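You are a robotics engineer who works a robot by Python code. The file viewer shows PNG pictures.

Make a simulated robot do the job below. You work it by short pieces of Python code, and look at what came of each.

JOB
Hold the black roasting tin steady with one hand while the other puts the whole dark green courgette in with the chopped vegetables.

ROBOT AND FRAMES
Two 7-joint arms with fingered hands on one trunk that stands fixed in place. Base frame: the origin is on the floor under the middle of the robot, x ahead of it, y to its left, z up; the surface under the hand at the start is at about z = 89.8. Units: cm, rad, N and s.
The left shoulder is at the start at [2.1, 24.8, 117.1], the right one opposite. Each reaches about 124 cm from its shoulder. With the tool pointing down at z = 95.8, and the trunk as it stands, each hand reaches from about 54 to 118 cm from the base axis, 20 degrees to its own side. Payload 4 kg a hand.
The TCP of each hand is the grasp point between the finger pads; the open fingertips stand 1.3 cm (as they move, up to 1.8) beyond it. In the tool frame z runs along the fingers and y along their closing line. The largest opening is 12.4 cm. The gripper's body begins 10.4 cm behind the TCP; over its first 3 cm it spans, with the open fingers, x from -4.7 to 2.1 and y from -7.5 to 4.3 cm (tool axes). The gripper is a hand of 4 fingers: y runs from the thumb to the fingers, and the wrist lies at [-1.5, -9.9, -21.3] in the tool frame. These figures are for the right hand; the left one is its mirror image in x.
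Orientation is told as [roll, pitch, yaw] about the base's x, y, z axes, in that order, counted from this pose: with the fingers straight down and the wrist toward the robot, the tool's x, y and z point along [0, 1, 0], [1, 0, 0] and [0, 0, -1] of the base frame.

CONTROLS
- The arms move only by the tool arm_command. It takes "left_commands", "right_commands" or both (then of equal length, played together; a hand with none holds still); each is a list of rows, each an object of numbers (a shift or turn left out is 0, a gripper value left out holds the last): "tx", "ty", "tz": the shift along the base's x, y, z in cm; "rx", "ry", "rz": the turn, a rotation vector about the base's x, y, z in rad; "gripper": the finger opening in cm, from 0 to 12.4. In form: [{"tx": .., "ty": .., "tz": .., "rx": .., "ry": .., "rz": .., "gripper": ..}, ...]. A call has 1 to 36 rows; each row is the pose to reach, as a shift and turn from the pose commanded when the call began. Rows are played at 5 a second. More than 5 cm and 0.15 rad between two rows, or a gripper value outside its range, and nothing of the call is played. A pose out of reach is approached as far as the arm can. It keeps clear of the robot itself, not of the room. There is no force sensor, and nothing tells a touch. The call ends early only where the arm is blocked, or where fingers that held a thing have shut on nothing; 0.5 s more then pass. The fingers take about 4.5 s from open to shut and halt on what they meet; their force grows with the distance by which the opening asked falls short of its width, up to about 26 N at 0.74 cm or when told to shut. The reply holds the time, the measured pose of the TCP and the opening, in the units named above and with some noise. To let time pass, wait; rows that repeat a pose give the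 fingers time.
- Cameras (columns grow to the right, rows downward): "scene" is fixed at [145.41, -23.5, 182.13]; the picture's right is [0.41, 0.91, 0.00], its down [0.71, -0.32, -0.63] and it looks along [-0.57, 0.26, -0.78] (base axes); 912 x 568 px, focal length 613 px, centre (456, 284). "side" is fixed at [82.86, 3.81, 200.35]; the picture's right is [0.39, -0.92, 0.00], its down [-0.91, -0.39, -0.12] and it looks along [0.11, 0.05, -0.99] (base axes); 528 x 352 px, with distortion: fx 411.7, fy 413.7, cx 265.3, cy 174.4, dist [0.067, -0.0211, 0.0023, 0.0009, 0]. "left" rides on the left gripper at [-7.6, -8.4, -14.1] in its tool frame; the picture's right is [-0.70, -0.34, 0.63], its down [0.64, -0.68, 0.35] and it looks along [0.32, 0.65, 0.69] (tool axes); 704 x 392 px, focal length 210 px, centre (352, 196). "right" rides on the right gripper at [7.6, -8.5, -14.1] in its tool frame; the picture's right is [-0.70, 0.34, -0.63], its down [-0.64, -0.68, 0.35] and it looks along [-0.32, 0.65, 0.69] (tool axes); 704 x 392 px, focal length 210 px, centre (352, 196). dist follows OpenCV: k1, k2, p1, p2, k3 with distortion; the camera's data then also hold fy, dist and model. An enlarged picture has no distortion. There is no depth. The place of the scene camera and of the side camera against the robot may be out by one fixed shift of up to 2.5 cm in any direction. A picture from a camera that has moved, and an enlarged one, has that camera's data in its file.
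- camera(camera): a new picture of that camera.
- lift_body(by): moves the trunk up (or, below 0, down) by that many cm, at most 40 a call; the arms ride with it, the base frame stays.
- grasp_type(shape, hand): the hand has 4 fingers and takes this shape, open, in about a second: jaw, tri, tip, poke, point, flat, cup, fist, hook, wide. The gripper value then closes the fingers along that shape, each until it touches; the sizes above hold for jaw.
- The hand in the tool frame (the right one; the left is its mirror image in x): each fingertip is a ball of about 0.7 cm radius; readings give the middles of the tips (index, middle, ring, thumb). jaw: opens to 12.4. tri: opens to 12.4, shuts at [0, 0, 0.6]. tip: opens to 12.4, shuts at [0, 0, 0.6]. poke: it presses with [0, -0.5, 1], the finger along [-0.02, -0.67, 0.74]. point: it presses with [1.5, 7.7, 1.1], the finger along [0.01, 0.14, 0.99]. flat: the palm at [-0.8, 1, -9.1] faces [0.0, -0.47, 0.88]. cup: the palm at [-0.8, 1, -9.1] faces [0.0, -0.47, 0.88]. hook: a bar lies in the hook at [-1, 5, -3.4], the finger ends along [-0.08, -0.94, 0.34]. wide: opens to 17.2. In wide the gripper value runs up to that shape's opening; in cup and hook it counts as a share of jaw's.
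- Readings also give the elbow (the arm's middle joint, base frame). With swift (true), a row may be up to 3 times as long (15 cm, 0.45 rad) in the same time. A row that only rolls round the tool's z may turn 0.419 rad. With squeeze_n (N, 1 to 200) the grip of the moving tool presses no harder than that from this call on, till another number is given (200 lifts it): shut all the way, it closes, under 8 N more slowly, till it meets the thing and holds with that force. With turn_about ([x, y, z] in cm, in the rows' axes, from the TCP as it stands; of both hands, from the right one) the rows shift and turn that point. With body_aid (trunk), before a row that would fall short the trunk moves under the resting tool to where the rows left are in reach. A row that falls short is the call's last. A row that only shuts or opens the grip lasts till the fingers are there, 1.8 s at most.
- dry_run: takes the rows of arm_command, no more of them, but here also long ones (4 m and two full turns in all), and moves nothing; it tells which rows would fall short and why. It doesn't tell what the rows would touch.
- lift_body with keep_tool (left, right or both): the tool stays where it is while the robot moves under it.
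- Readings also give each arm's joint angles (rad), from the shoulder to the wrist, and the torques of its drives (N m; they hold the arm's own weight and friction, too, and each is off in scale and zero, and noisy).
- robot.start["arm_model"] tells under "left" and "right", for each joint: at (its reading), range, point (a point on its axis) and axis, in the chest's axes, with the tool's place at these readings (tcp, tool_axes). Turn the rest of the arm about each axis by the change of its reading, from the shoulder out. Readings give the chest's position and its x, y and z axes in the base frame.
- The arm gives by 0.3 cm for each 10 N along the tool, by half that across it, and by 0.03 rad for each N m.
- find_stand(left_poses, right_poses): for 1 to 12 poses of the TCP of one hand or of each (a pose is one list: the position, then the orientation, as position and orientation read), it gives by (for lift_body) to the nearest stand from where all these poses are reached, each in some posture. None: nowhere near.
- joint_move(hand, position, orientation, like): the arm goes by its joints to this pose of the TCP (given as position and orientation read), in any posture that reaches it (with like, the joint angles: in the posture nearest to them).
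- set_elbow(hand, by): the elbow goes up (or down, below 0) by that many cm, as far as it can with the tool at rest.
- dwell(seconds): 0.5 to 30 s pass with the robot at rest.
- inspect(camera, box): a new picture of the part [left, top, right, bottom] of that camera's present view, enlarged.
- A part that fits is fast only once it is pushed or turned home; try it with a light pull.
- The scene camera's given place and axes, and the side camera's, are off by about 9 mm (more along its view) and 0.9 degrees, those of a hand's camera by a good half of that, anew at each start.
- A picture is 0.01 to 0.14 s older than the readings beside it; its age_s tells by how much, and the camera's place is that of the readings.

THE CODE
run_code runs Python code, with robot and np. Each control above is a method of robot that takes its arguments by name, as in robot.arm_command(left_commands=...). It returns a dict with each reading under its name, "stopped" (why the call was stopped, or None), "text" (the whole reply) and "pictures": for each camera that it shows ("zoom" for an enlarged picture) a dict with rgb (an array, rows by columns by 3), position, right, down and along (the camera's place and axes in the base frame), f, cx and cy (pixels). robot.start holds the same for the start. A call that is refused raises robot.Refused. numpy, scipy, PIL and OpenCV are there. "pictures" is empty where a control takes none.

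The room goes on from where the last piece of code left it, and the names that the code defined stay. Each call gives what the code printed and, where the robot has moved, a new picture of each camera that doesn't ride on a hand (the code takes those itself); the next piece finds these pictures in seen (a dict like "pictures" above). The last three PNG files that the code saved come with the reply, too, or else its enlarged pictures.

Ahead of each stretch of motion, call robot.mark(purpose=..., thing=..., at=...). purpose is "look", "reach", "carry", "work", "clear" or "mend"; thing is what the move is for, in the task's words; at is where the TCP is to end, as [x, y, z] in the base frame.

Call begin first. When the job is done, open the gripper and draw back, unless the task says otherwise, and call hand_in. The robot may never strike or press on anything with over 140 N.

Request:
begin()

```text
The code runs in /workdir/runs/start0.
t: 0.0
left_position: [79.92, 41.45, 129.47]
left_orientation: [0.0, 0.001, -0.001]
left_gripper_width: 12.35
left_shape: jaw
left_fingertips: [[-0.81, 6.88, 0.5], [0.93, 6.9, 0.49], [2.6, 6.99, 0.04], [0.05, -7.0, 0.15]]
left_joint angles: [1.424, 0.651, -0.426, 1.525, 0.84, -1.965, 0.332]
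left_joint torques: [42.6, 3.99, 8.9, 4.33, -0.02, 0.29, 0.02]
left_elbow: [44.28, 54.85, 112.11]
right_position: [82.29, -30.98, 130.62]
right_orientation: [0.001, 0.003, 0.0]
right_gripper_width: 12.39
right_shape: jaw
right_fingertips: [[0.77, 6.88, 0.52], [-0.87, 6.87, 0.51], [-2.63, 7.02, 0.06], [-0.06, -6.88, 0.16]]
right_joint angles: [1.923, 0.794, -1.307, 1.497, -1.815, 1.562, -2.47]
right_joint torques: [41.35, -2.99, 16.82, -0.46, -0.62, -0.88, 0.05]
right_elbow: [39.05, -59.48, 129.38]
trunk travel left (down, up): [-33.0, 14.8]
chest position: [-1.25, 0.05, 117.23]
chest axes: [[0.9982, -0.0002, -0.0598], [0.0002, 1.0, -0.0001], [0.0598, 0.0001, 0.9982]]
at 0 s; pictures: scene, side
```

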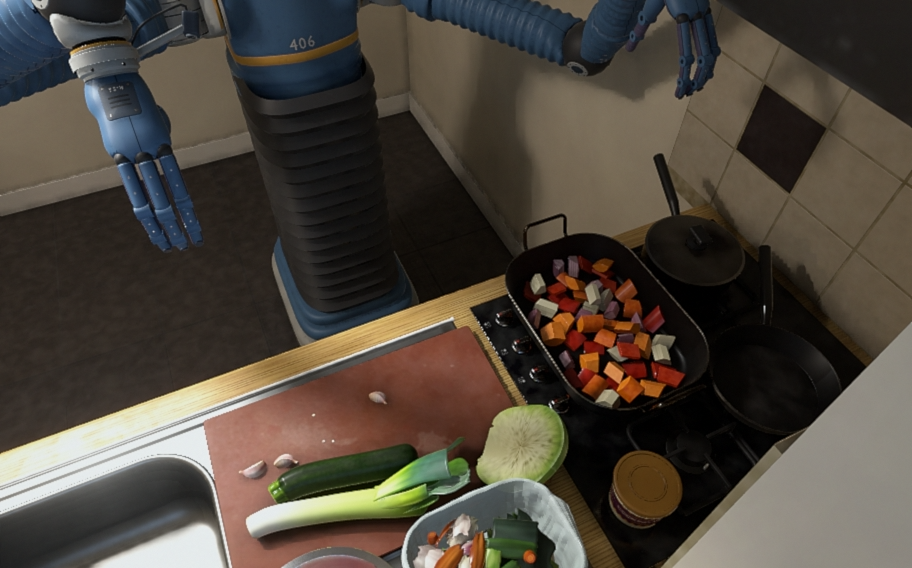

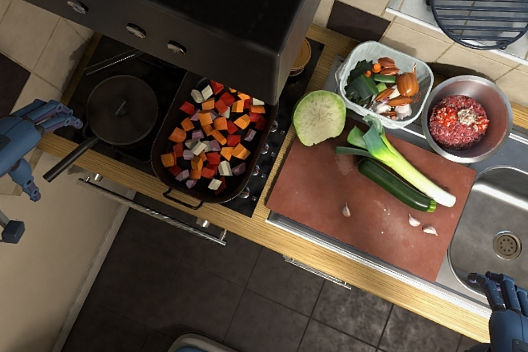

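```python
from PIL import Image
import json
print(robot.start.keys())
print(json.dumps(robot.start['arm_model']))
for k,v in robot.start['pictures'].items():
    print(k,{a:b for a,b in v.items() if a!='rgb'})
def save(p,name): Image.fromarray(np.asarray(p['rgb']).astype(np.uint8)).save(name)
Z={}
Z['s_c']=robot.inspect(camera='scene',box=[230,380,510,560])['pictures']['zoom']; save(Z['s_c'],'a.png')
Z['s_t']=robot.inspect(camera='scene',box=[470,190,760,430])['pictures']['zoom']; save(Z['s_t'],'b.png')
Z['d_c']=robot.inspect(camera='side',box=[320,110,480,240])['pictures']['zoom']; save(Z['d_c'],'c.png')
for k,v in Z.items():
    print(k,v['rgb'].shape,{a:b for a,b in v.items() if a!='rgb'})
```

```text
dict_keys(['stopped', 'text', 't', 'left_position', 'left_orientation', 'left_gripper_width', 'left_shape', 'left_fingertips', 'left_joint angles', 'left_joint torques', 'left_elbow', 'right_position', 'right_orientation', 'right_gripper_width', 'right_shape', 'right_fingertips', 'right_joint angles', 'right_joint torques', 'right_elbow', 'trunk travel left (down, up)', 'chest position', 'chest axes', 'pictures', 'arm_model'])
{"left": {"at": [1.42367, 0.65188, -0.42534, 1.52612, 0.83985, -1.96524, 0.33196], "range": [[-1.15192, 2.96706], [-0.40143, 2.56563], [-2.56563, 2.56563], [0.03491, 2.51327], [-2.86234, 2.86234], [-2.00713, 2.00713], [-3.00197, 3.00197]], "point": [[3.32, 16.27, 0.18], [3.32, 24.8, 0.18], [15.6, 34.26, -1.57], [45.62, 55.14, -2.48], [54.75, 52.79, 10.19], [68.16, 42.98, 38.28], [71.75, 42.98, 34.11]], "axis": [[0.0, -1.0, -0.0001], [0.141, -0.0001, 0.99], [-0.787, -0.6066, 0.112], [0.4889, -0.7241, -0.4865], [-0.411, 0.3007, -0.8606], [-0.2465, -0.9455, -0.2127], [-0.6523, -0.0004, 0.7579]], "slides": [false, false, false, false, false, false, false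], "tcp": [79.43, 41.48, 17.65], "tool_axes": [[-0.0006, 1.0, 0.0001], [0.9979, 0.0006, 0.0648], [0.0648, 0.0001, -0.9979]]}, "right": {"at": [1.92405, 0.79482, -1.30673, 1.49767, -1.81444, 1.56137, -2.46999], "range": [[-1.15192, 2.96706], [-0.40143, 2.56563], [-2.56563, 2.56563], [0.03491, 2.51327], [-2.86234, 2.86234], [-2.00713, 2.00713], [-3.00197, 3.00197]], "point": [[3.32, -16.28, 0.17], [3.32, -24.82, 0.17], [13.55, -35.95, 4.01], [39.44, -59.46, 14.75], [50.9, -52.68, 23.24], [70.48, -32.38, 39.67], [74.06, -32.38, 35.5]], "axis": [[0.0, -1.0, -0.0001], [0.3513, 0.0001, -0.9363], [0.6558, -0.7137, 0.246], [-0.5136, -0.1829, 0.8383], [0.5998, 0.6221, 0.5032], [-0.4715, 0.7829, -0.4059], [0.6521, -0.0002, -0.7581]], "slides": [false, false, false, false, false, false, false], "tcp": [81.74, -30.88, 19.03], "tool_axes": [[0.0003, 1.0, 0.0], [0.9979, -0.0003, 0.0646], [0.0646, -0.0001, -0.9979]]}}
scene {'position': array([145.41, -23.5 , 182.13]), 'right': array([0.4122, 0.9111, 0.    ]), 'down': array([ 0.7107, -0.3215, -0.6257]), 'along': array([-0.5701,  0.2579, -0.7801]), 'f': 613.2, 'cx': 456.0, 'cy': 284.0, 'age_s': 0.083}
right {'position': array([ 73.94, -23.34, 144.91]), 'right': array([ 0.3381, -0.6969,  0.6325]), 'down': array([-0.6828, -0.6442, -0.3447]), 'along': array([ 0.6476, -0.3154, -0.6936]), 'f': 210.5, 'cx': 352.0, 'cy': 196.0, 'age_s': 0.07}
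left {'position': array([ 71.53,  33.79, 143.51]), 'right': array([-0.338 , -0.6946, -0.635 ]), 'down': array([-0.681 ,  0.6463, -0.3444]), 'along': array([ 0.6496,  0.316 , -0.6914]), 'f': 210.5, 'cx': 352.0, 'cy': 196.0, 'age_s': 0.085}
side {'position': array([ 82.86,   3.81, 200.35]), 'right': array([ 0.3922, -0.9199,  0.    ]), 'down': array([-0.9136, -0.3895, -0.1168]), 'along': array([ 0.1074,  0.0458, -0.9932]), 'f': 411.7, 'cx': 265.3, 'cy': 174.4, 'fy': 413.7, 'dist': array([ 0.067 , -0.0211,  0.0023,  0.0009,  0.    ]), 'model': 'radial', 'age_s': 0.075}
s_c (568, 912, 3) {'position': array([145.41, -23.5 , 182.13]), 'right': array([0.4122, 0.9111, 0.    ]), 'down': array([ 0.7107, -0.3215, -0.6257]), 'along': array([-0.5701,  0.2579, -0.7801]), 'f': 1935.0, 'cx': 727.4, 'cy': -302.9, 'age_s': 0.083}
s_t (568, 912, 3) {'position': array([145.41, -23.5 , 182.13]), 'right': array([0.4122, 0.9111, 0.    ]), 'down': array([ 0.7107, -0.3215, -0.6257]), 'along': array([-0.5701,  0.2579, -0.7801]), 'f': 1451.3, 'cx': 79.7, 'cy': 222.5, 'age_s': 0.083}
d_c (354, 528, 3) {'position': array([ 82.86,   3.81, 200.35]), 'right': array([ 0.3922, -0.9199,  0.    ]), 'down': array([-0.9136, -0.3895, -0.1168]), 'along': array([ 0.1074,  0.0458, -0.9932]), 'f': 1130.4, 'cx': -100.6, 'cy': 175.7, 'age_s': 0.075}
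at 0 s; pictures: a.png, b.png, c.png
```

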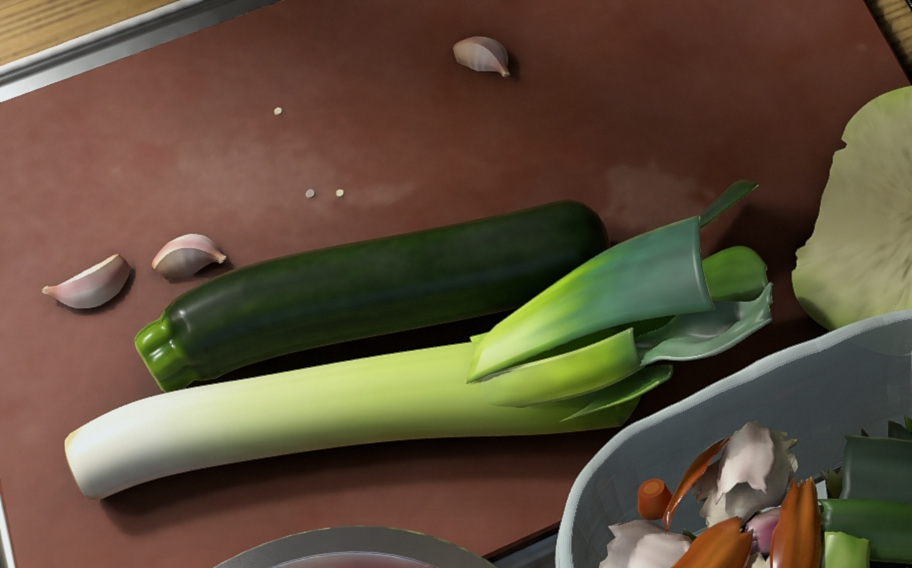

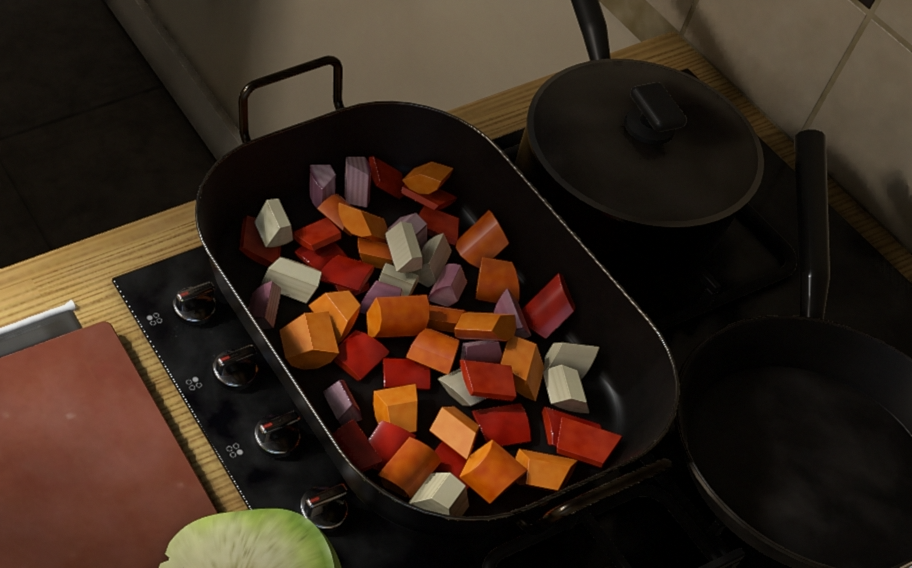

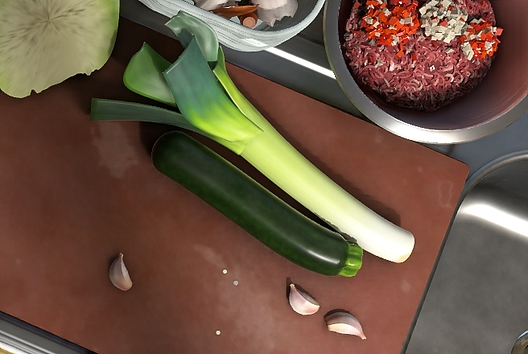

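```python
Z['d_t']=robot.inspect(camera='side',box=[110,70,320,220])['pictures']['zoom']
def save(p,name,s=1,g=1.0):
    a=np.asarray(p['rgb']).astype(np.float32)/255
    a=(a**g*255).astype(np.uint8)
    im=Image.fromarray(a); 
    if s!=1: im=im.resize((int(im.width*s),int(im.height*s)),Image.LANCZOS)
    im.save(name)
save(Z['d_t'],'a.png',2,0.7)
Z['l0']=robot.camera(camera='left')['pictures']['left']; save(Z['l0'],'b.png',2,0.7)
Z['r0']=robot.camera(camera='right')['pictures']['right']; save(Z['r0'],'c.png',2,0.7)
```

```text
at 0 s; pictures: a.png, b.png, c.png
```

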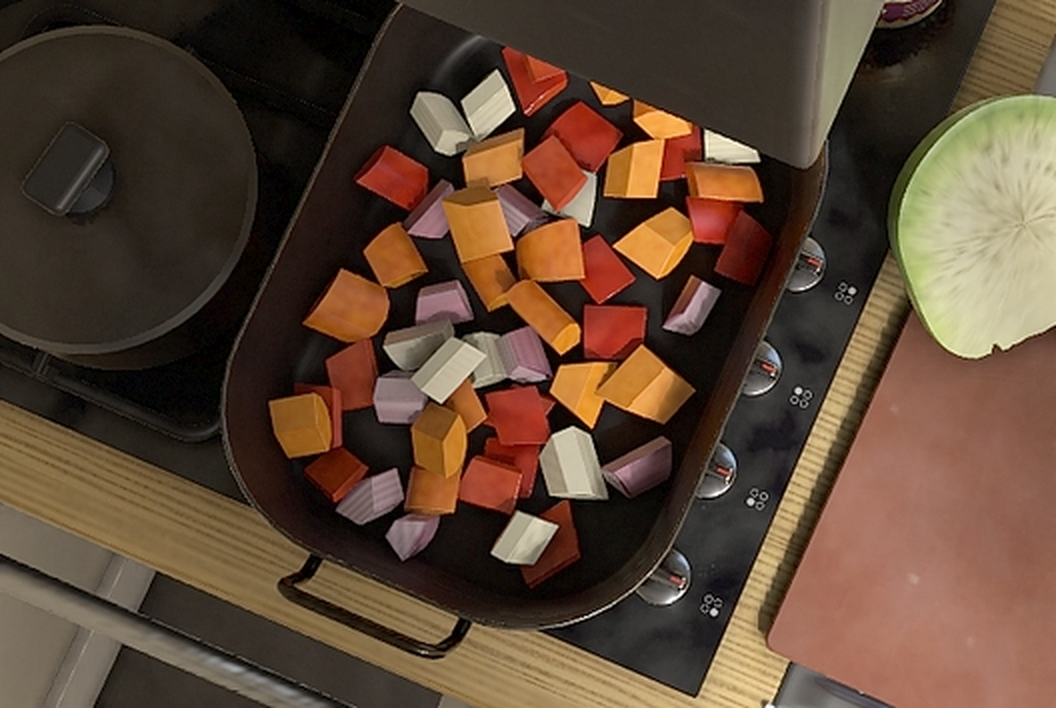

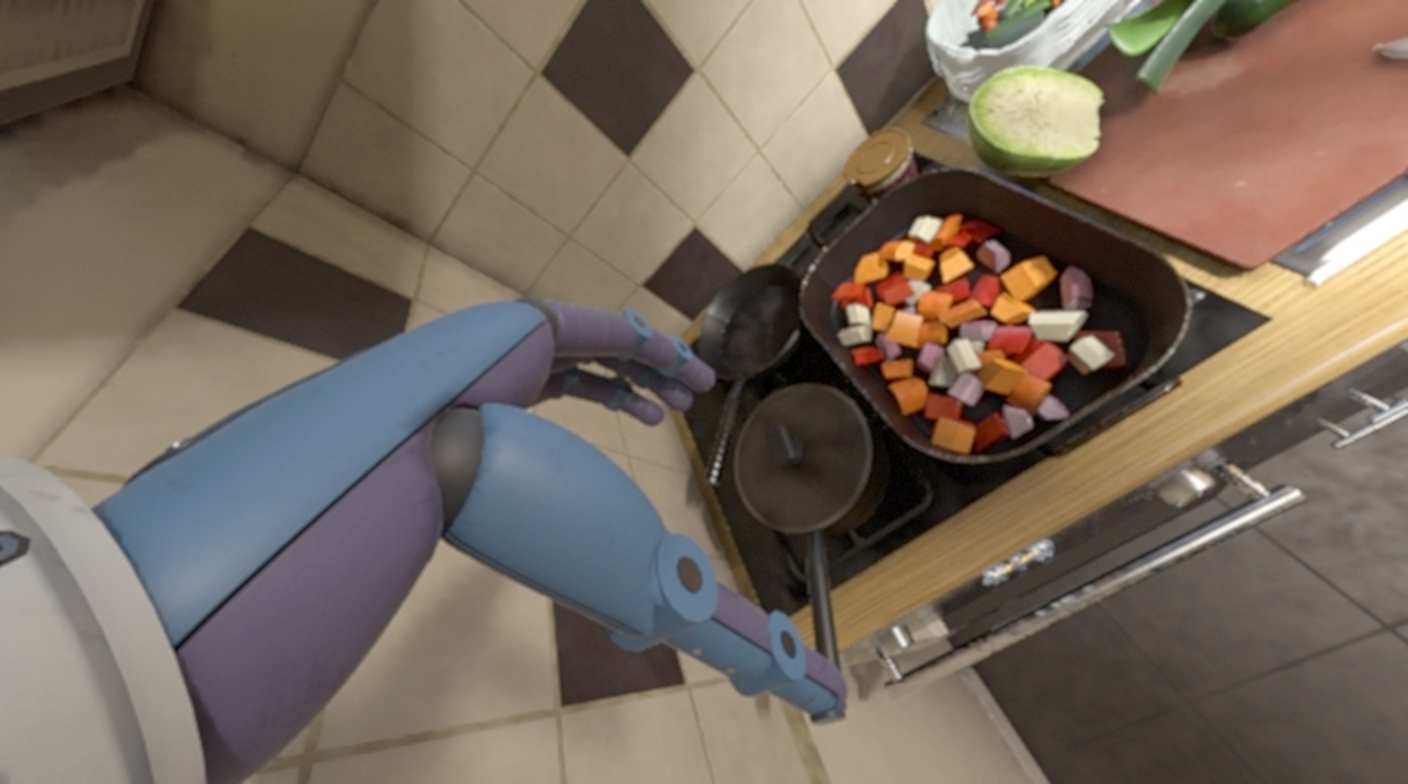

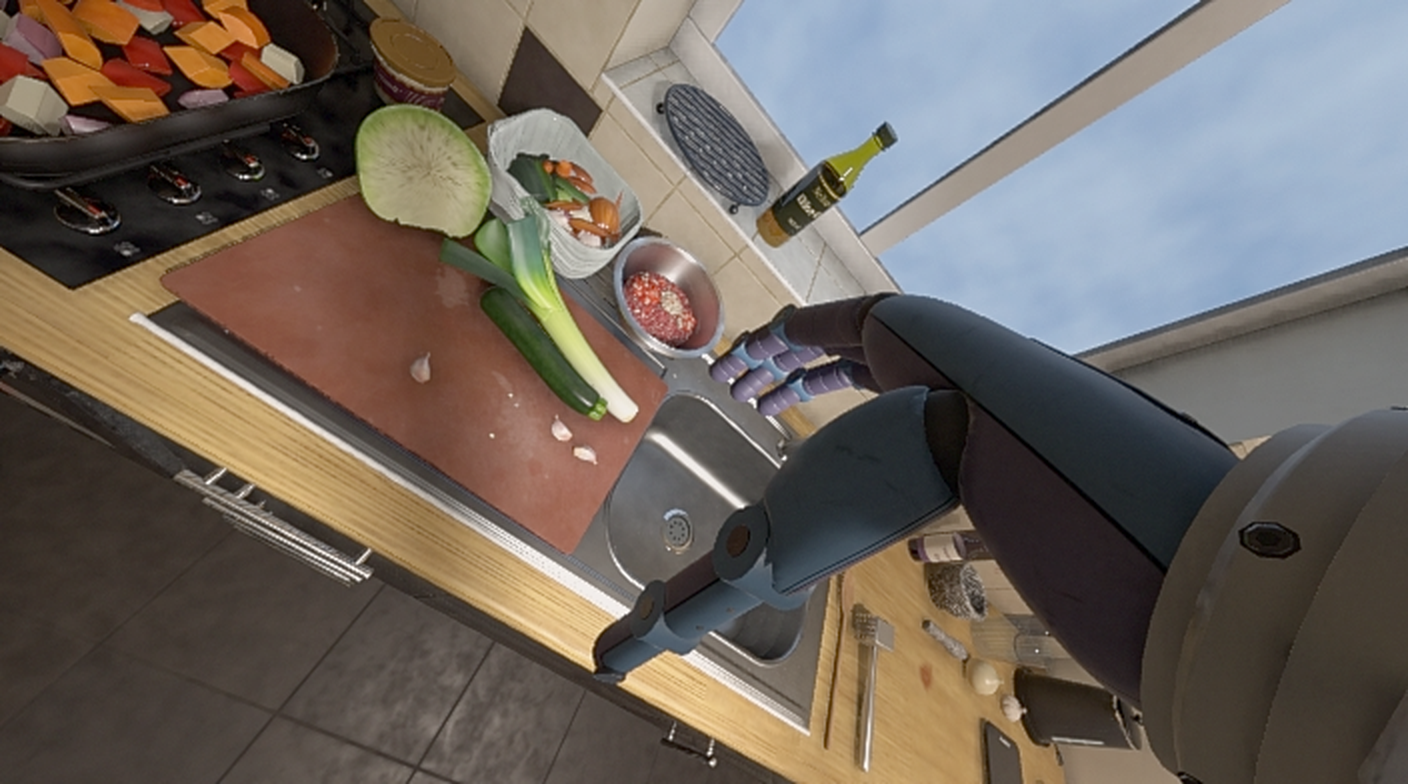

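```python
import cv2
from scipy.spatial.transform import Rotation as Rot
def ray(p,u,v):
    fx=p['f']; fy=p.get('fy',fx)
    if p.get('dist') is not None:
        K=np.array([[fx,0,p['cx']],[0,fy,p['cy']],[0,0,1]])
        x,y=cv2.undistortPoints(np.array([[[u,v]]],float),K,np.array(p['dist'],float))[0,0]
    else:
        x=(u-p['cx'])/fx; y=(v-p['cy'])/fy
    d=np.array(p['along'])+x*np.array(p['right'])+y*np.array(p['down'])
    return np.array(p['position'],float),d/np.linalg.norm(d)
def onz(p,u,v,z):
    o,d=ray(p,u,v); return o+d*(z-o[2])/d[2]
def tri(obs):
    A=np.zeros((3,3));b=np.zeros(3);rs=[ray(*o) for o in obs]
    for o,d in rs:
        M=np.eye(3)-np.outer(d,d);A+=M;b+=M@o
    X=np.linalg.solve(A,b)
    return X,[round(float(np.linalg.norm(np.cross(X-o,d))),2) for o,d in rs]
def proj(p,X):
    d=np.array(X,float)-p['position']; z=d@p['along']
    return np.array([p['cx']+p['f']*(d@p['right'])/z,p['cy']+p.get('fy',p['f'])*(d@p['down'])/z])
Z['r_c']=robot.inspect(camera='right',box=[170,105,380,245])['pictures']['zoom']; save(Z['r_c'],'a.png',2,0.8)
Z['l_t']=robot.inspect(camera='left',box=[450,110,704,250])['pictures']['zoom']; save(Z['l_t'],'b.png',2,0.7)
Z['r_t']=robot.inspect(camera='right',box=[0,30,250,170])['pictures']['zoom']; save(Z['r_t'],'c.png',2,0.7)
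for k,v in Z.items():
    print(k,v['rgb'].shape,v['f'],v['cx'],v['cy'],v['position'])
```

```text
s_c (568, 912, 3) 1935.0 727.4 -302.9 [145.41 -23.5  182.13]
s_t (568, 912, 3) 1451.3 79.7 222.5 [145.41 -23.5  182.13]
d_c (354, 528, 3) 1130.4 -100.6 175.7 [ 82.86   3.81 200.35]
d_t (354, 528, 3) 979.5 382.2 246.4 [ 82.86   3.81 200.35]
l0 (392, 704, 3) 210.5 352.0 196.0 [ 71.53  33.79 143.51]
r0 (392, 704, 3) 210.5 352.0 196.0 [ 73.94 -23.34 144.91]
r_c (392, 704, 3) 589.5 567.6 254.8 [ 73.94 -23.34 144.91]
l_t (392, 704, 3) 583.6 -271.6 240.3 [ 71.53  33.79 143.51]
r_t (392, 704, 3) 589.5 985.6 464.8 [ 73.94 -23.34 144.91]
at 0 s; pictures: a.png, b.png, c.png
```

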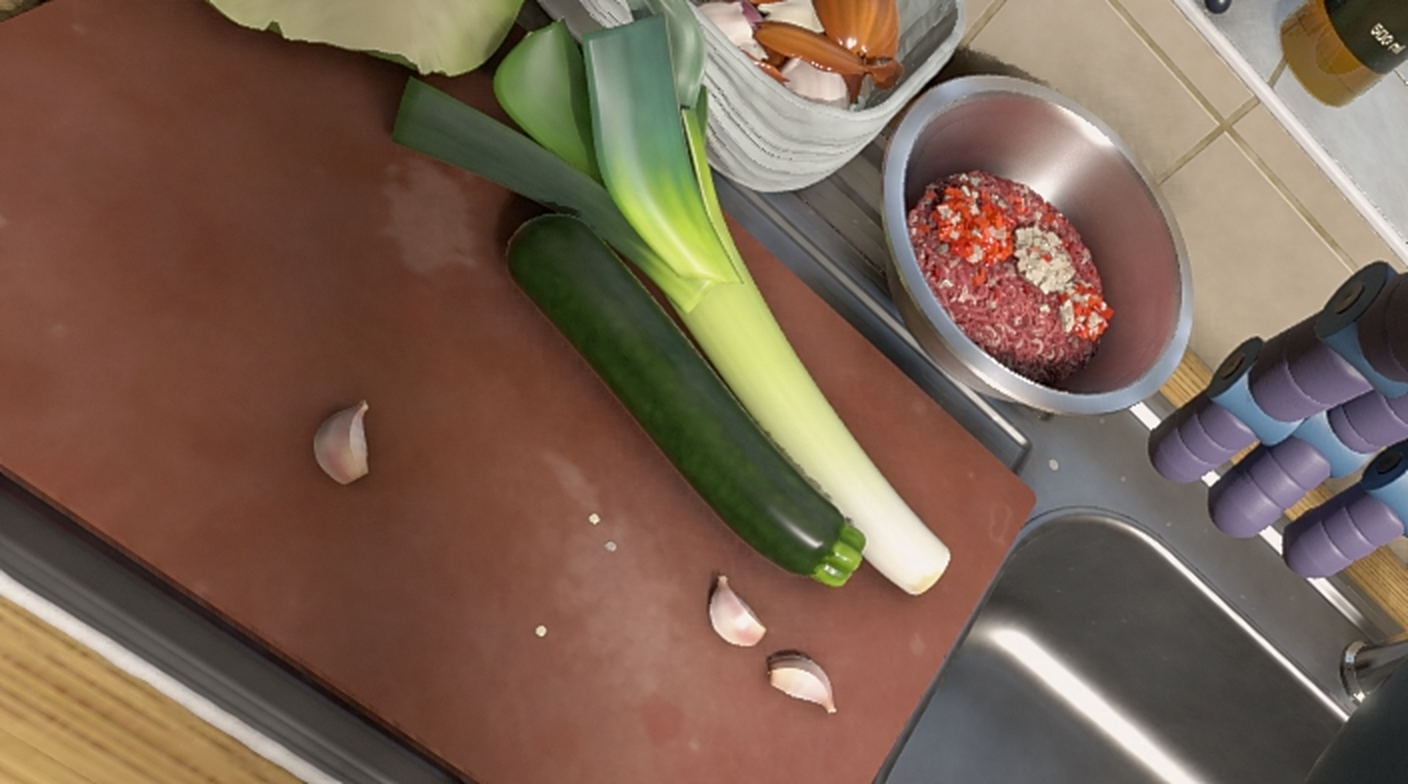

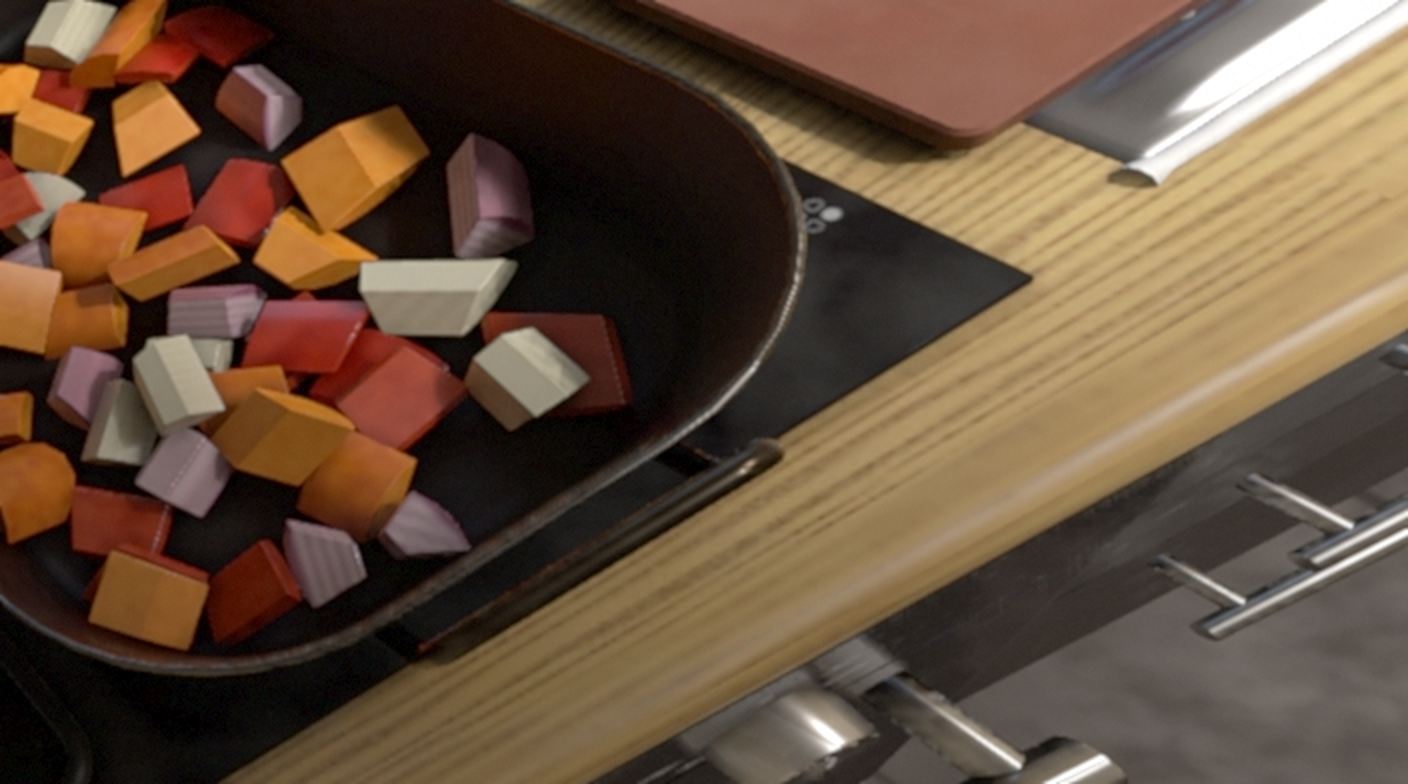

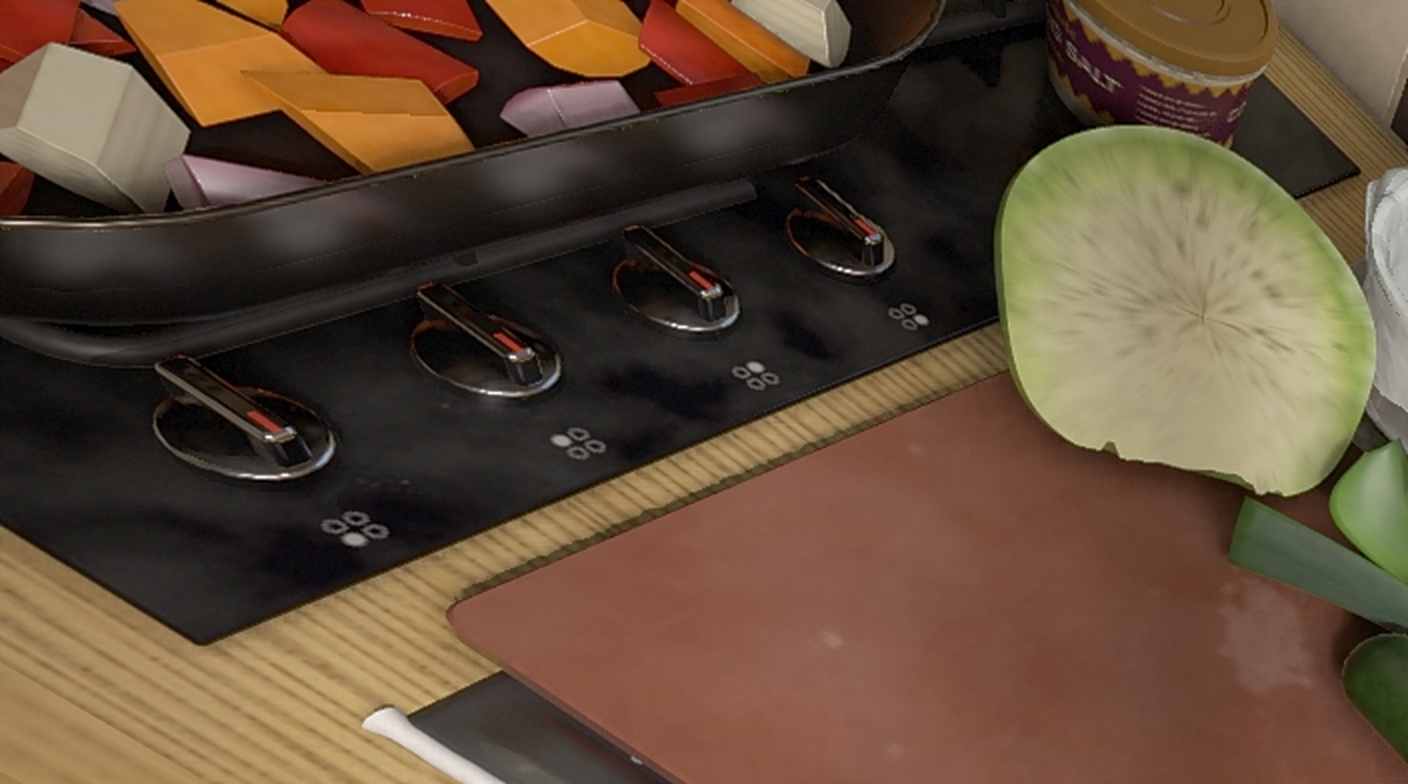

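```python
Z['s_h']=robot.inspect(camera='scene',box=[490,195,642,290])['pictures']['zoom']; save(Z['s_h'],'a.png',1,0.55)
Z['s_rf']=robot.inspect(camera='scene',box=[90,165,242,260])['pictures']['zoom']; save(Z['s_rf'],'b.png',1,0.7)
Z['s_lf']=robot.inspect(camera='scene',box=[600,15,752,110])['pictures']['zoom']; save(Z['s_lf'],'c.png',1,0.6)
def Rtool(o):
    return Rot.from_euler('xyz',o).as_matrix()@np.array([[0,1,0],[1,0,0],[0,0,-1.]]).T
S=robot.start
for h,k in (('right','s_rf'),('left','s_lf')):
    R=Rtool(S[h+'_orientation'])
    for t in S[h+'_fingertips']:
        X=np.array(S[h+'_position'])+R@np.array(t); print(h,X.round(2),proj(Z[k],X).round(1), proj(S['pictures']['side'],X).round(1),(2*proj(Z[h[0]+'0'],X)).round(1))
```

```text
right [ 89.17 -30.21 130.08] [675.7 440.3] [467.  268.6] [714.5 375.8]
right [ 89.16 -31.85 130.09] [588.7 465.5] [476.3 272.6] [735.4 395.7]
right [ 89.31 -33.61 130.54] [487.1 483.1] [488.  276.4] [763.3 411.6]
right [ 75.41 -31.04 130.48] [516.2   8.3] [444.3 350.6] [601.4 672.8]
left [ 86.8   40.63 128.96] [514.9 445.1] [ 83. 120.] [691.1 373.6]
left [ 86.82  42.37 128.97] [572.2 428.6] [ 74.2 116.1] [668.8 394.6]
left [ 86.91  44.04 129.42] [634.  398.9] [ 64.8 111.3] [642.1 410.4]
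left [ 72.92  41.51 129.33] [224.4 154.1] [ 42.2 190.1] [805.7 677.8]
at 0 s; pictures: a.png, b.png, c.png
```

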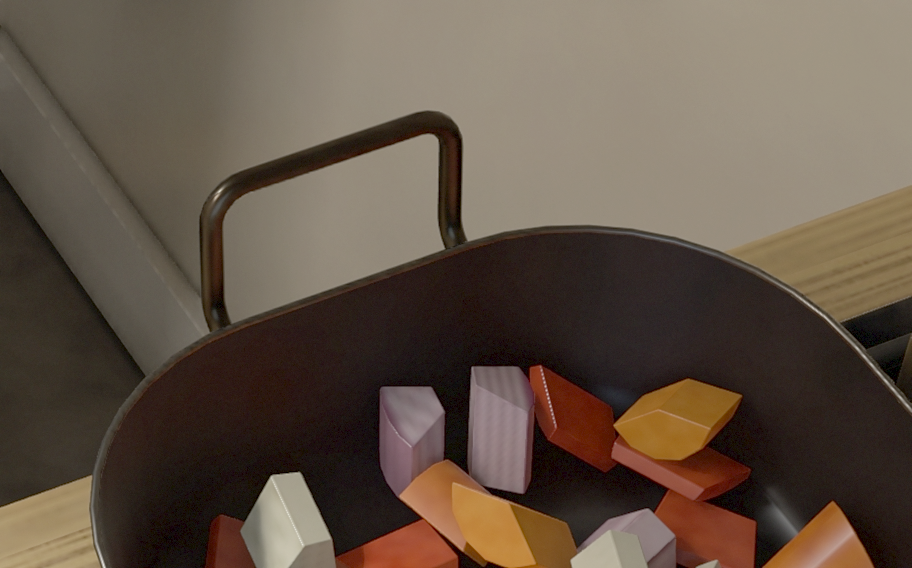

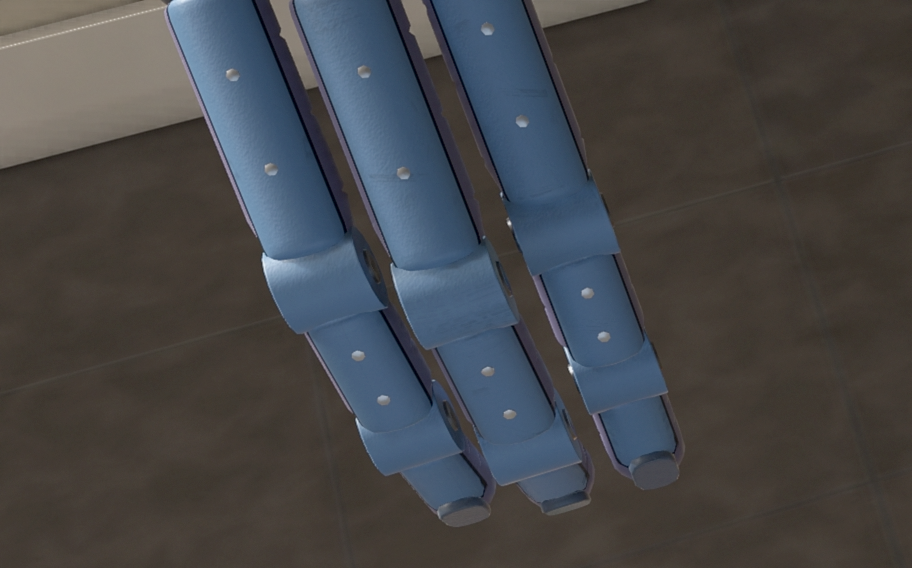

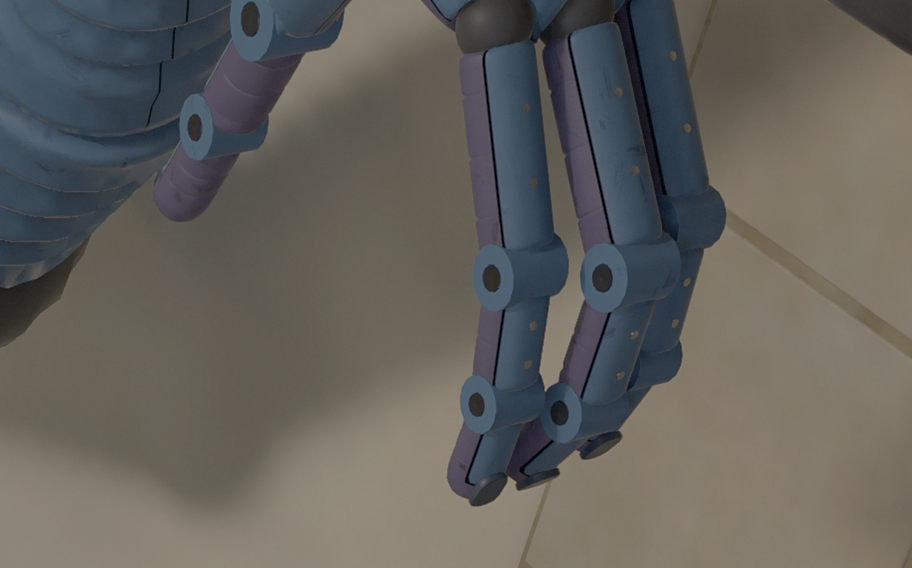

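```python
Z['d_rf']=robot.inspect(camera='side',box=[440,255,528,314])['pictures']['zoom']; save(Z['d_rf'],'a.png',2,0.6)
Z['d_lf']=robot.inspect(camera='side',box=[0,90,180,210])['pictures']['zoom']; save(Z['d_lf'],'b.png',2,0.6)
Z['l_f']=robot.inspect(camera='left',box=[200,170,560,370])['pictures']['zoom']; save(Z['l_f'],'c.png',2,0.7)
for h,k in (('right','d_rf'),('left','d_lf'),('left','l_f'),('right','r_c')):
    R=Rtool(S[h+'_orientation'])
    for t in S[h+'_fingertips']:
        X=np.array(S[h+'_position'])+R@np.array(t); print(h,k,X.round(2),(2*proj(Z[k],X)).round(1))
```

```text
right d_rf [ 89.17 -30.21 130.08] [384.7 194.6]
right d_rf [ 89.16 -31.85 130.09] [497.1 243. ]
right d_rf [ 89.31 -33.61 130.54] [639.2 288.1]
right d_rf [ 75.41 -31.04 130.48] [ 108.7 1186.7]
left d_lf [ 86.8   40.63 128.96] [468.9 175.9]
left d_lf [ 86.82  42.37 128.97] [416.6 152.8]
left d_lf [ 86.91  44.04 129.42] [360.4 124.6]
left d_lf [ 72.92  41.51 129.33] [226.3 590.9]
left l_f [ 86.8   40.63 128.96] [569.2  66.7]
left l_f [ 86.82  42.37 128.97] [525.5 107.7]
left l_f [ 86.91  44.04 129.42] [473.4 138.5]
left l_f [ 72.92  41.51 129.33] [793.3 661.6]
right r_c [ 89.17 -30.21 130.08] [1164.6  464.1]
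right r_c [ 89.16 -31.85 130.09] [1223.1  519.9]
right r_c [ 89.31 -33.61 130.54] [1301.3  564.4]
right r_c [ 75.41 -31.04 130.48] [ 847.8 1296. ]
at 0 s; pictures: a.png, b.png, c.png
```

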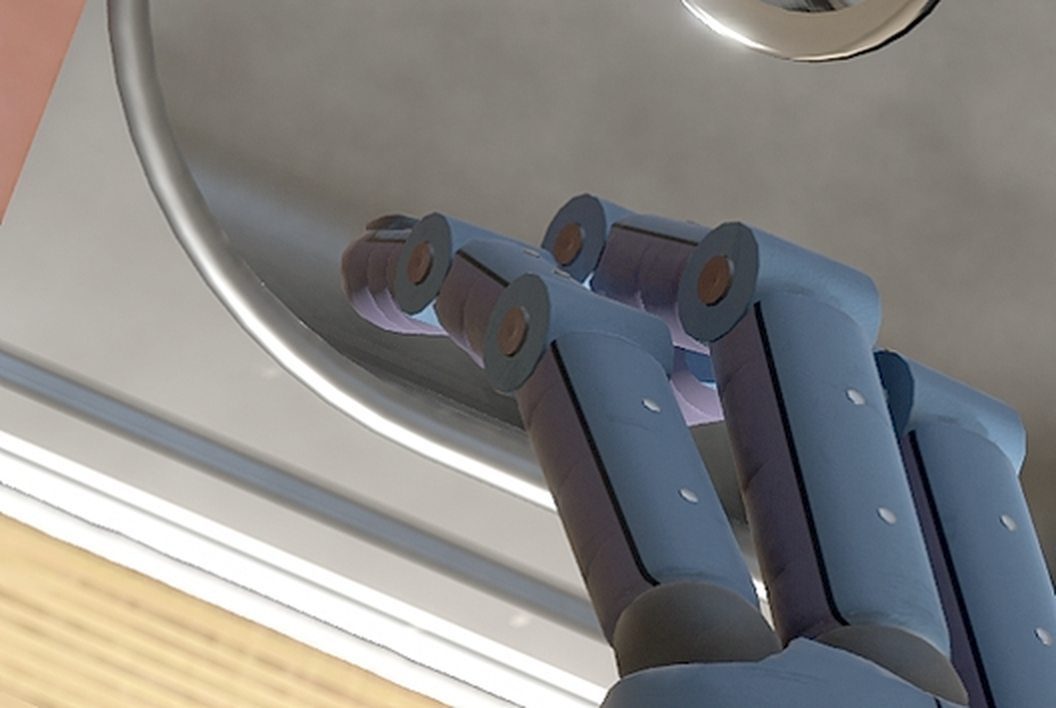

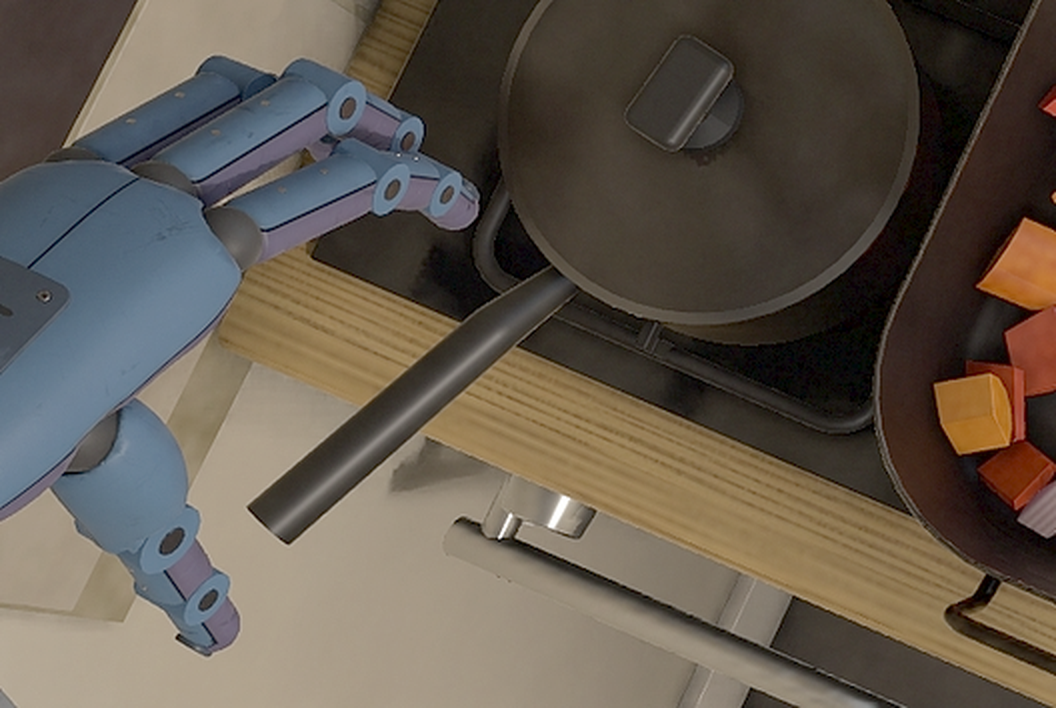

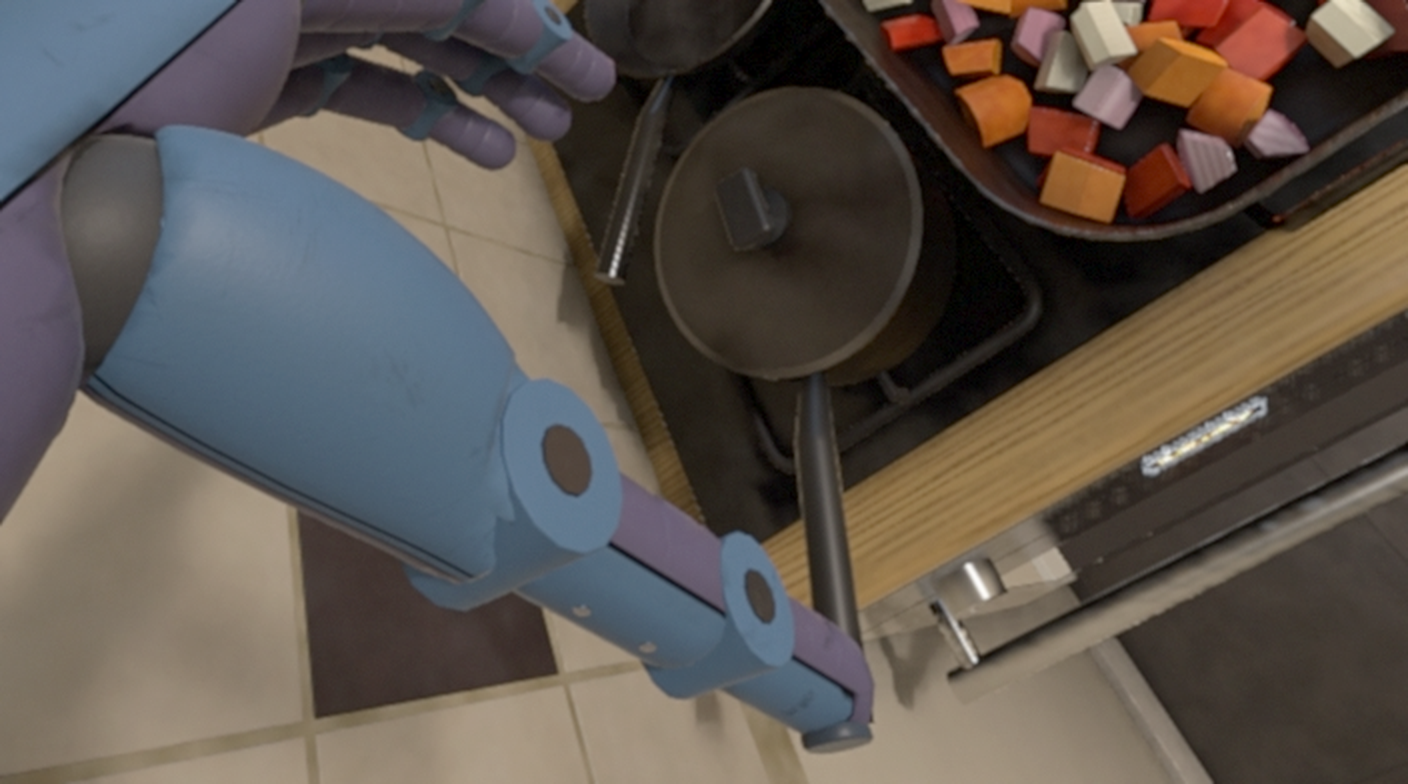

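```python
from scipy.optimize import least_squares
camof=lambda k:{'s':'scene','d':'side','l':'left','r':'right'}[k[0]]
CAL={c:np.zeros(6) for c in ('scene','side','left','right')}
def fix(p,c,cal=None):
    v=(cal or CAL)[c]
    M=np.array([p['right'],p['down'],p['along']]).T
    q=dict(p); q['position']=np.array(p['position'])+M@v[:3]
    M2=M@Rot.from_rotvec(v[3:]).as_matrix()
    q['right'],q['down'],q['along']=M2.T
    return q
def C(k): return fix(Z[k],camof(k))
def tip(r,h,i): return np.array(r[h+'_position'])+Rtool(r[h+'_orientation'])@np.array(r[h+'_fingertips'][i])
h2=lambda k,u,v:(k,u/2,v/2)
F={
'seed1':[('s_c',278,111),('d_c',218,332.5),h2('r_c',541,631)],
'seed2':[('s_c',310,193.5),('d_c',236,283.5),h2('r_c',611,546)],
'seed3':[('s_c',339.5,193),('d_c',224.5,271.5),h2('r_c',594,519)],
'g1':[('s_c',507,75),('d_c',122,254),h2('r_c',364,402)],
'g2':[('s_c',226,258),('d_c',291,284),h2('r_c',722,576)],
'g3':[('s_c',43,290),('d_c',365,338),h2('r_c',834,711)],
'hob':[('s_t',112,279),h2('d_t',696,696),h2('l_t',1033,277),h2('r_t',203,645)],
'sy1':[('s_t',149.5,317),h2('d_t',711,612),h2('l_t',832,214),h2('r_t',354,539)],
'sy2':[('s_t',195,379),h2('d_t',751,496),h2('r_t',561,441)],
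'sy3':[('s_t',239,453),h2('d_t',801,391),h2('r_t',756,368)],
'sy4':[h2('d_t',852,291),h2('r_t',921,320)],
'spot':[h2('d_t',914,579),h2('r_t',831,639),h2('l0',1240,184)],
'hR':[('s_h',221,193),h2('d_t',438,651),h2('l_t',768,450)],
'hL':[('s_h',443,124),h2('d_t',285,585),h2('l_t',430,652)],
'leaf1':[('d_c',92,99),h2('r_c',411,77),h2('l0',1138,77)],
'leaf2':[('d_c',92,120),h2('r_c',393,140),h2('l0',1156,91)],
'lid':[('s_t',644,143),h2('l_f',789,234),h2('d_lf',708,117)],
}
K=[(tip(S,'right',0),('s_rf',648,447)),(tip(S,'right',1),('s_rf',556,468)),(tip(S,'right',2),('s_rf',459,486)),
(tip(S,'left',0),('s_lf',474,473)),(tip(S,'left',1),('s_lf',531,458)),(tip(S,'left',2),('s_lf',595,430)),(tip(S,'left',3),('s_lf',181,195)),
(tip(S,'right',0),h2('r_c',1180,450)),(tip(S,'right',1),h2('r_c',1241,505)),(tip(S,'right',2),h2('r_c',1314,545)),
(tip(S,'right',0),h2('d_rf',388,272)),(tip(S,'left',0),h2('d_lf',456,205)),(tip(S,'left',3),h2('d_lf',215,627)),
(tip(S,'left',0),h2('l_f',589,76)),(tip(S,'left',1),h2('l_f',546,116)),(tip(S,'left',2),h2('l_f',491,145)),(tip(S,'left',3),h2('l_f',829,688)),(tip(S,'right',3),h2('r0',617,652))]
names=list(F)
X0=[tri([(Z[k],u,v) for k,u,v in F[n]])[0] for n in names]
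cams=list(CAL)
def solve():
    names=list(F)
    X0=[tri([(C(k),u,v) for k,u,v in F[n]])[0] for n in names]
    def res(x):
        cal={c:x[6*i:6*i+6] for i,c in enumerate(cams)}
        sh=x[24:27]; P=x[27:].reshape(-1,3); r=[]
        for c in cams:
            if c in('scene','side'):
                p=S['pictures'][c]; M=np.array([p['right'],p['down'],p['along']])
                r+=list((cal[c][:3]-M@sh)/np.array([.45,.45,.8]))+list(cal[c][3:]/0.01)
            else: r+=list(cal[c][:3]/np.array([.27,.27,.45]))+list(cal[c][3:]/0.006)
        r+=list(sh/1.2)
        for n,X in zip(names,P):
            for k,u,v in F[n]:
                p=fix(Z[k],camof(k),cal); d=np.linalg.norm(X-p['position'])
                s=0.2 if n in('lid','hR','hL','leaf1','leaf2') or k in('l0','r0') else 0.07
                r+=list((proj(p,X)-[u,v])/p['f']*((X-p['position'])@p['along'])/s)
            if n in('hob','sy1','sy2','sy3','sy4'): r.append((X[2]-90.2)/0.6)
        for X,(k,u,v) in K:
            p=fix(Z[k],camof(k),cal)
            r+=list((proj(p,X)-[u,v])/p['f']*((X-p['position'])@p['along'])/0.12)
        return np.array(r)
    x0=np.concatenate([np.concatenate([CAL[c] for c in cams]),np.zeros(3),np.ravel(X0)])
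    s=least_squares(res,x0,loss='soft_l1')
    for i,c in enumerate(cams): CAL[c]=s.x[6*i:6*i+6]; print(c,CAL[c].round(3))
    print('shift',s.x[24:27].round(2),'rms',np.sqrt(np.mean(s.fun**2)), np.abs(s.fun).max())
    for n in names:
        X,e=tri([(C(k),u,v) for k,u,v in F[n]]); print(n,X.round(2),e)
solve()
```

```text
scene [-0.209  1.02  -0.049  0.016  0.01  -0.   ]
side [ 0.334 -0.735  0.45   0.003 -0.002 -0.001]
left [-0.19  -0.202  0.247  0.    -0.017 -0.   ]
right [-0.226  0.088 -0.624 -0.01  -0.005  0.001]
shift [ 0.73 -0.24 -0.45] rms 0.6692041641286608 3.6923869345443587
seed1 [ 93.82 -24.7   91.01] [0.0, 0.0, 0.0]
seed2 [ 98.88 -24.56  91.04] [0.03, 0.06, 0.03]
seed3 [ 99.48 -23.18  91.  ] [0.0, 0.01, 0.01]
g1 [ 97.11 -13.33  91.72] [0.03, 0.06, 0.05]
g2 [100.78 -29.25  91.68] [0.04, 0.02, 0.03]
g3 [ 98.73 -37.58  91.63] [0.05, 0.05, 0.01]
hob [83.82  8.22 90.03] [0.01, 0.04, 0.02, 0.02]
sy1 [88.51  9.22 90.3 ] [0.06, 0.12, 0.05, 0.04]
sy2 [95.17  9.77 90.28] [0.1, 0.19, 0.1]
sy3 [101.98   9.67  90.21] [0.04, 0.06, 0.04]
sy4 [108.49   9.19  90.14] [0.02, 0.02]
spot [94.55 -0.33 91.14] [0.04, 0.03, 0.03]
hR [ 80.77  20.47 103.41] [0.16, 0.22, 0.1]
hL [ 80.78  28.73 103.02] [0.27, 0.09, 0.31]
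leaf1 [109.12  -4.92  94.77] [0.09, 0.05, 0.12]
leaf2 [107.8   -5.83  92.28] [0.07, 0.13, 0.06]
lid [95.43 47.54 99.7 ] [0.22, 0.52, 0.31]
at 0 s; pictures: none, as the robot has not moved
```

```python
def ortho(p,xr,yr,z,s=30,g=0.6,step=2):
    xs=np.arange(xr[1],xr[0],-1/s); ys=np.arange(yr[1],yr[0],-1/s)
    Y,X=np.meshgrid(ys,xs); D=np.stack([X,Y,np.full_like(X,z)],-1)-p['position']
    zz=D@p['along']; U=p['cx']+p['f']*(D@p['right'])/zz-0.5; V=p['cy']+p.get('fy',p['f'])*(D@p['down'])/zz-0.5
    a=((np.asarray(p['rgb'])/255.)**g*255).astype(np.uint8)
    im=cv2.remap(a,U.astype(np.float32),V.astype(np.float32),cv2.INTER_CUBIC)
    ov=im.copy()
    for x in range(int(np.ceil(xr[0]/step))*step,int(xr[1])+1,step):
        r=int((xr[1]-x)*s); cv2.line(ov,(0,r),(im.shape[1],r),(255,255,255),1); cv2.putText(im,str(x),(2,r-2),0,0.45,(255,255,0),1); cv2.putText(ov,str(x),(2,r-2),0,0.45,(255,255,0),1)
    for y in range(int(np.ceil(yr[0]/step))*step,int(yr[1])+1,step):
        c=int((yr[1]-y)*s); cv2.line(ov,(c,0),(c,im.shape[0]),(255,255,255),1); cv2.putText(im,str(y),(c+2,14),0,0.45,(255,255,0),1); cv2.putText(ov,str(y),(c+2,14),0,0.45,(255,255,0),1)
    return cv2.addWeighted(im,0.7,ov,0.3,0)
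Z['d_c2']=robot.inspect(camera='side',box=[348,150,448,217])['pictures']['zoom']
for k,n in (('d_c2','a'),('r_c','b'),('s_c','c')):
    Image.fromarray(ortho(C(k),(96,118),(-40,-4),93.0)).save(n+'.png')
```

```text
at 0 s; pictures: a.png, b.png, c.png
```

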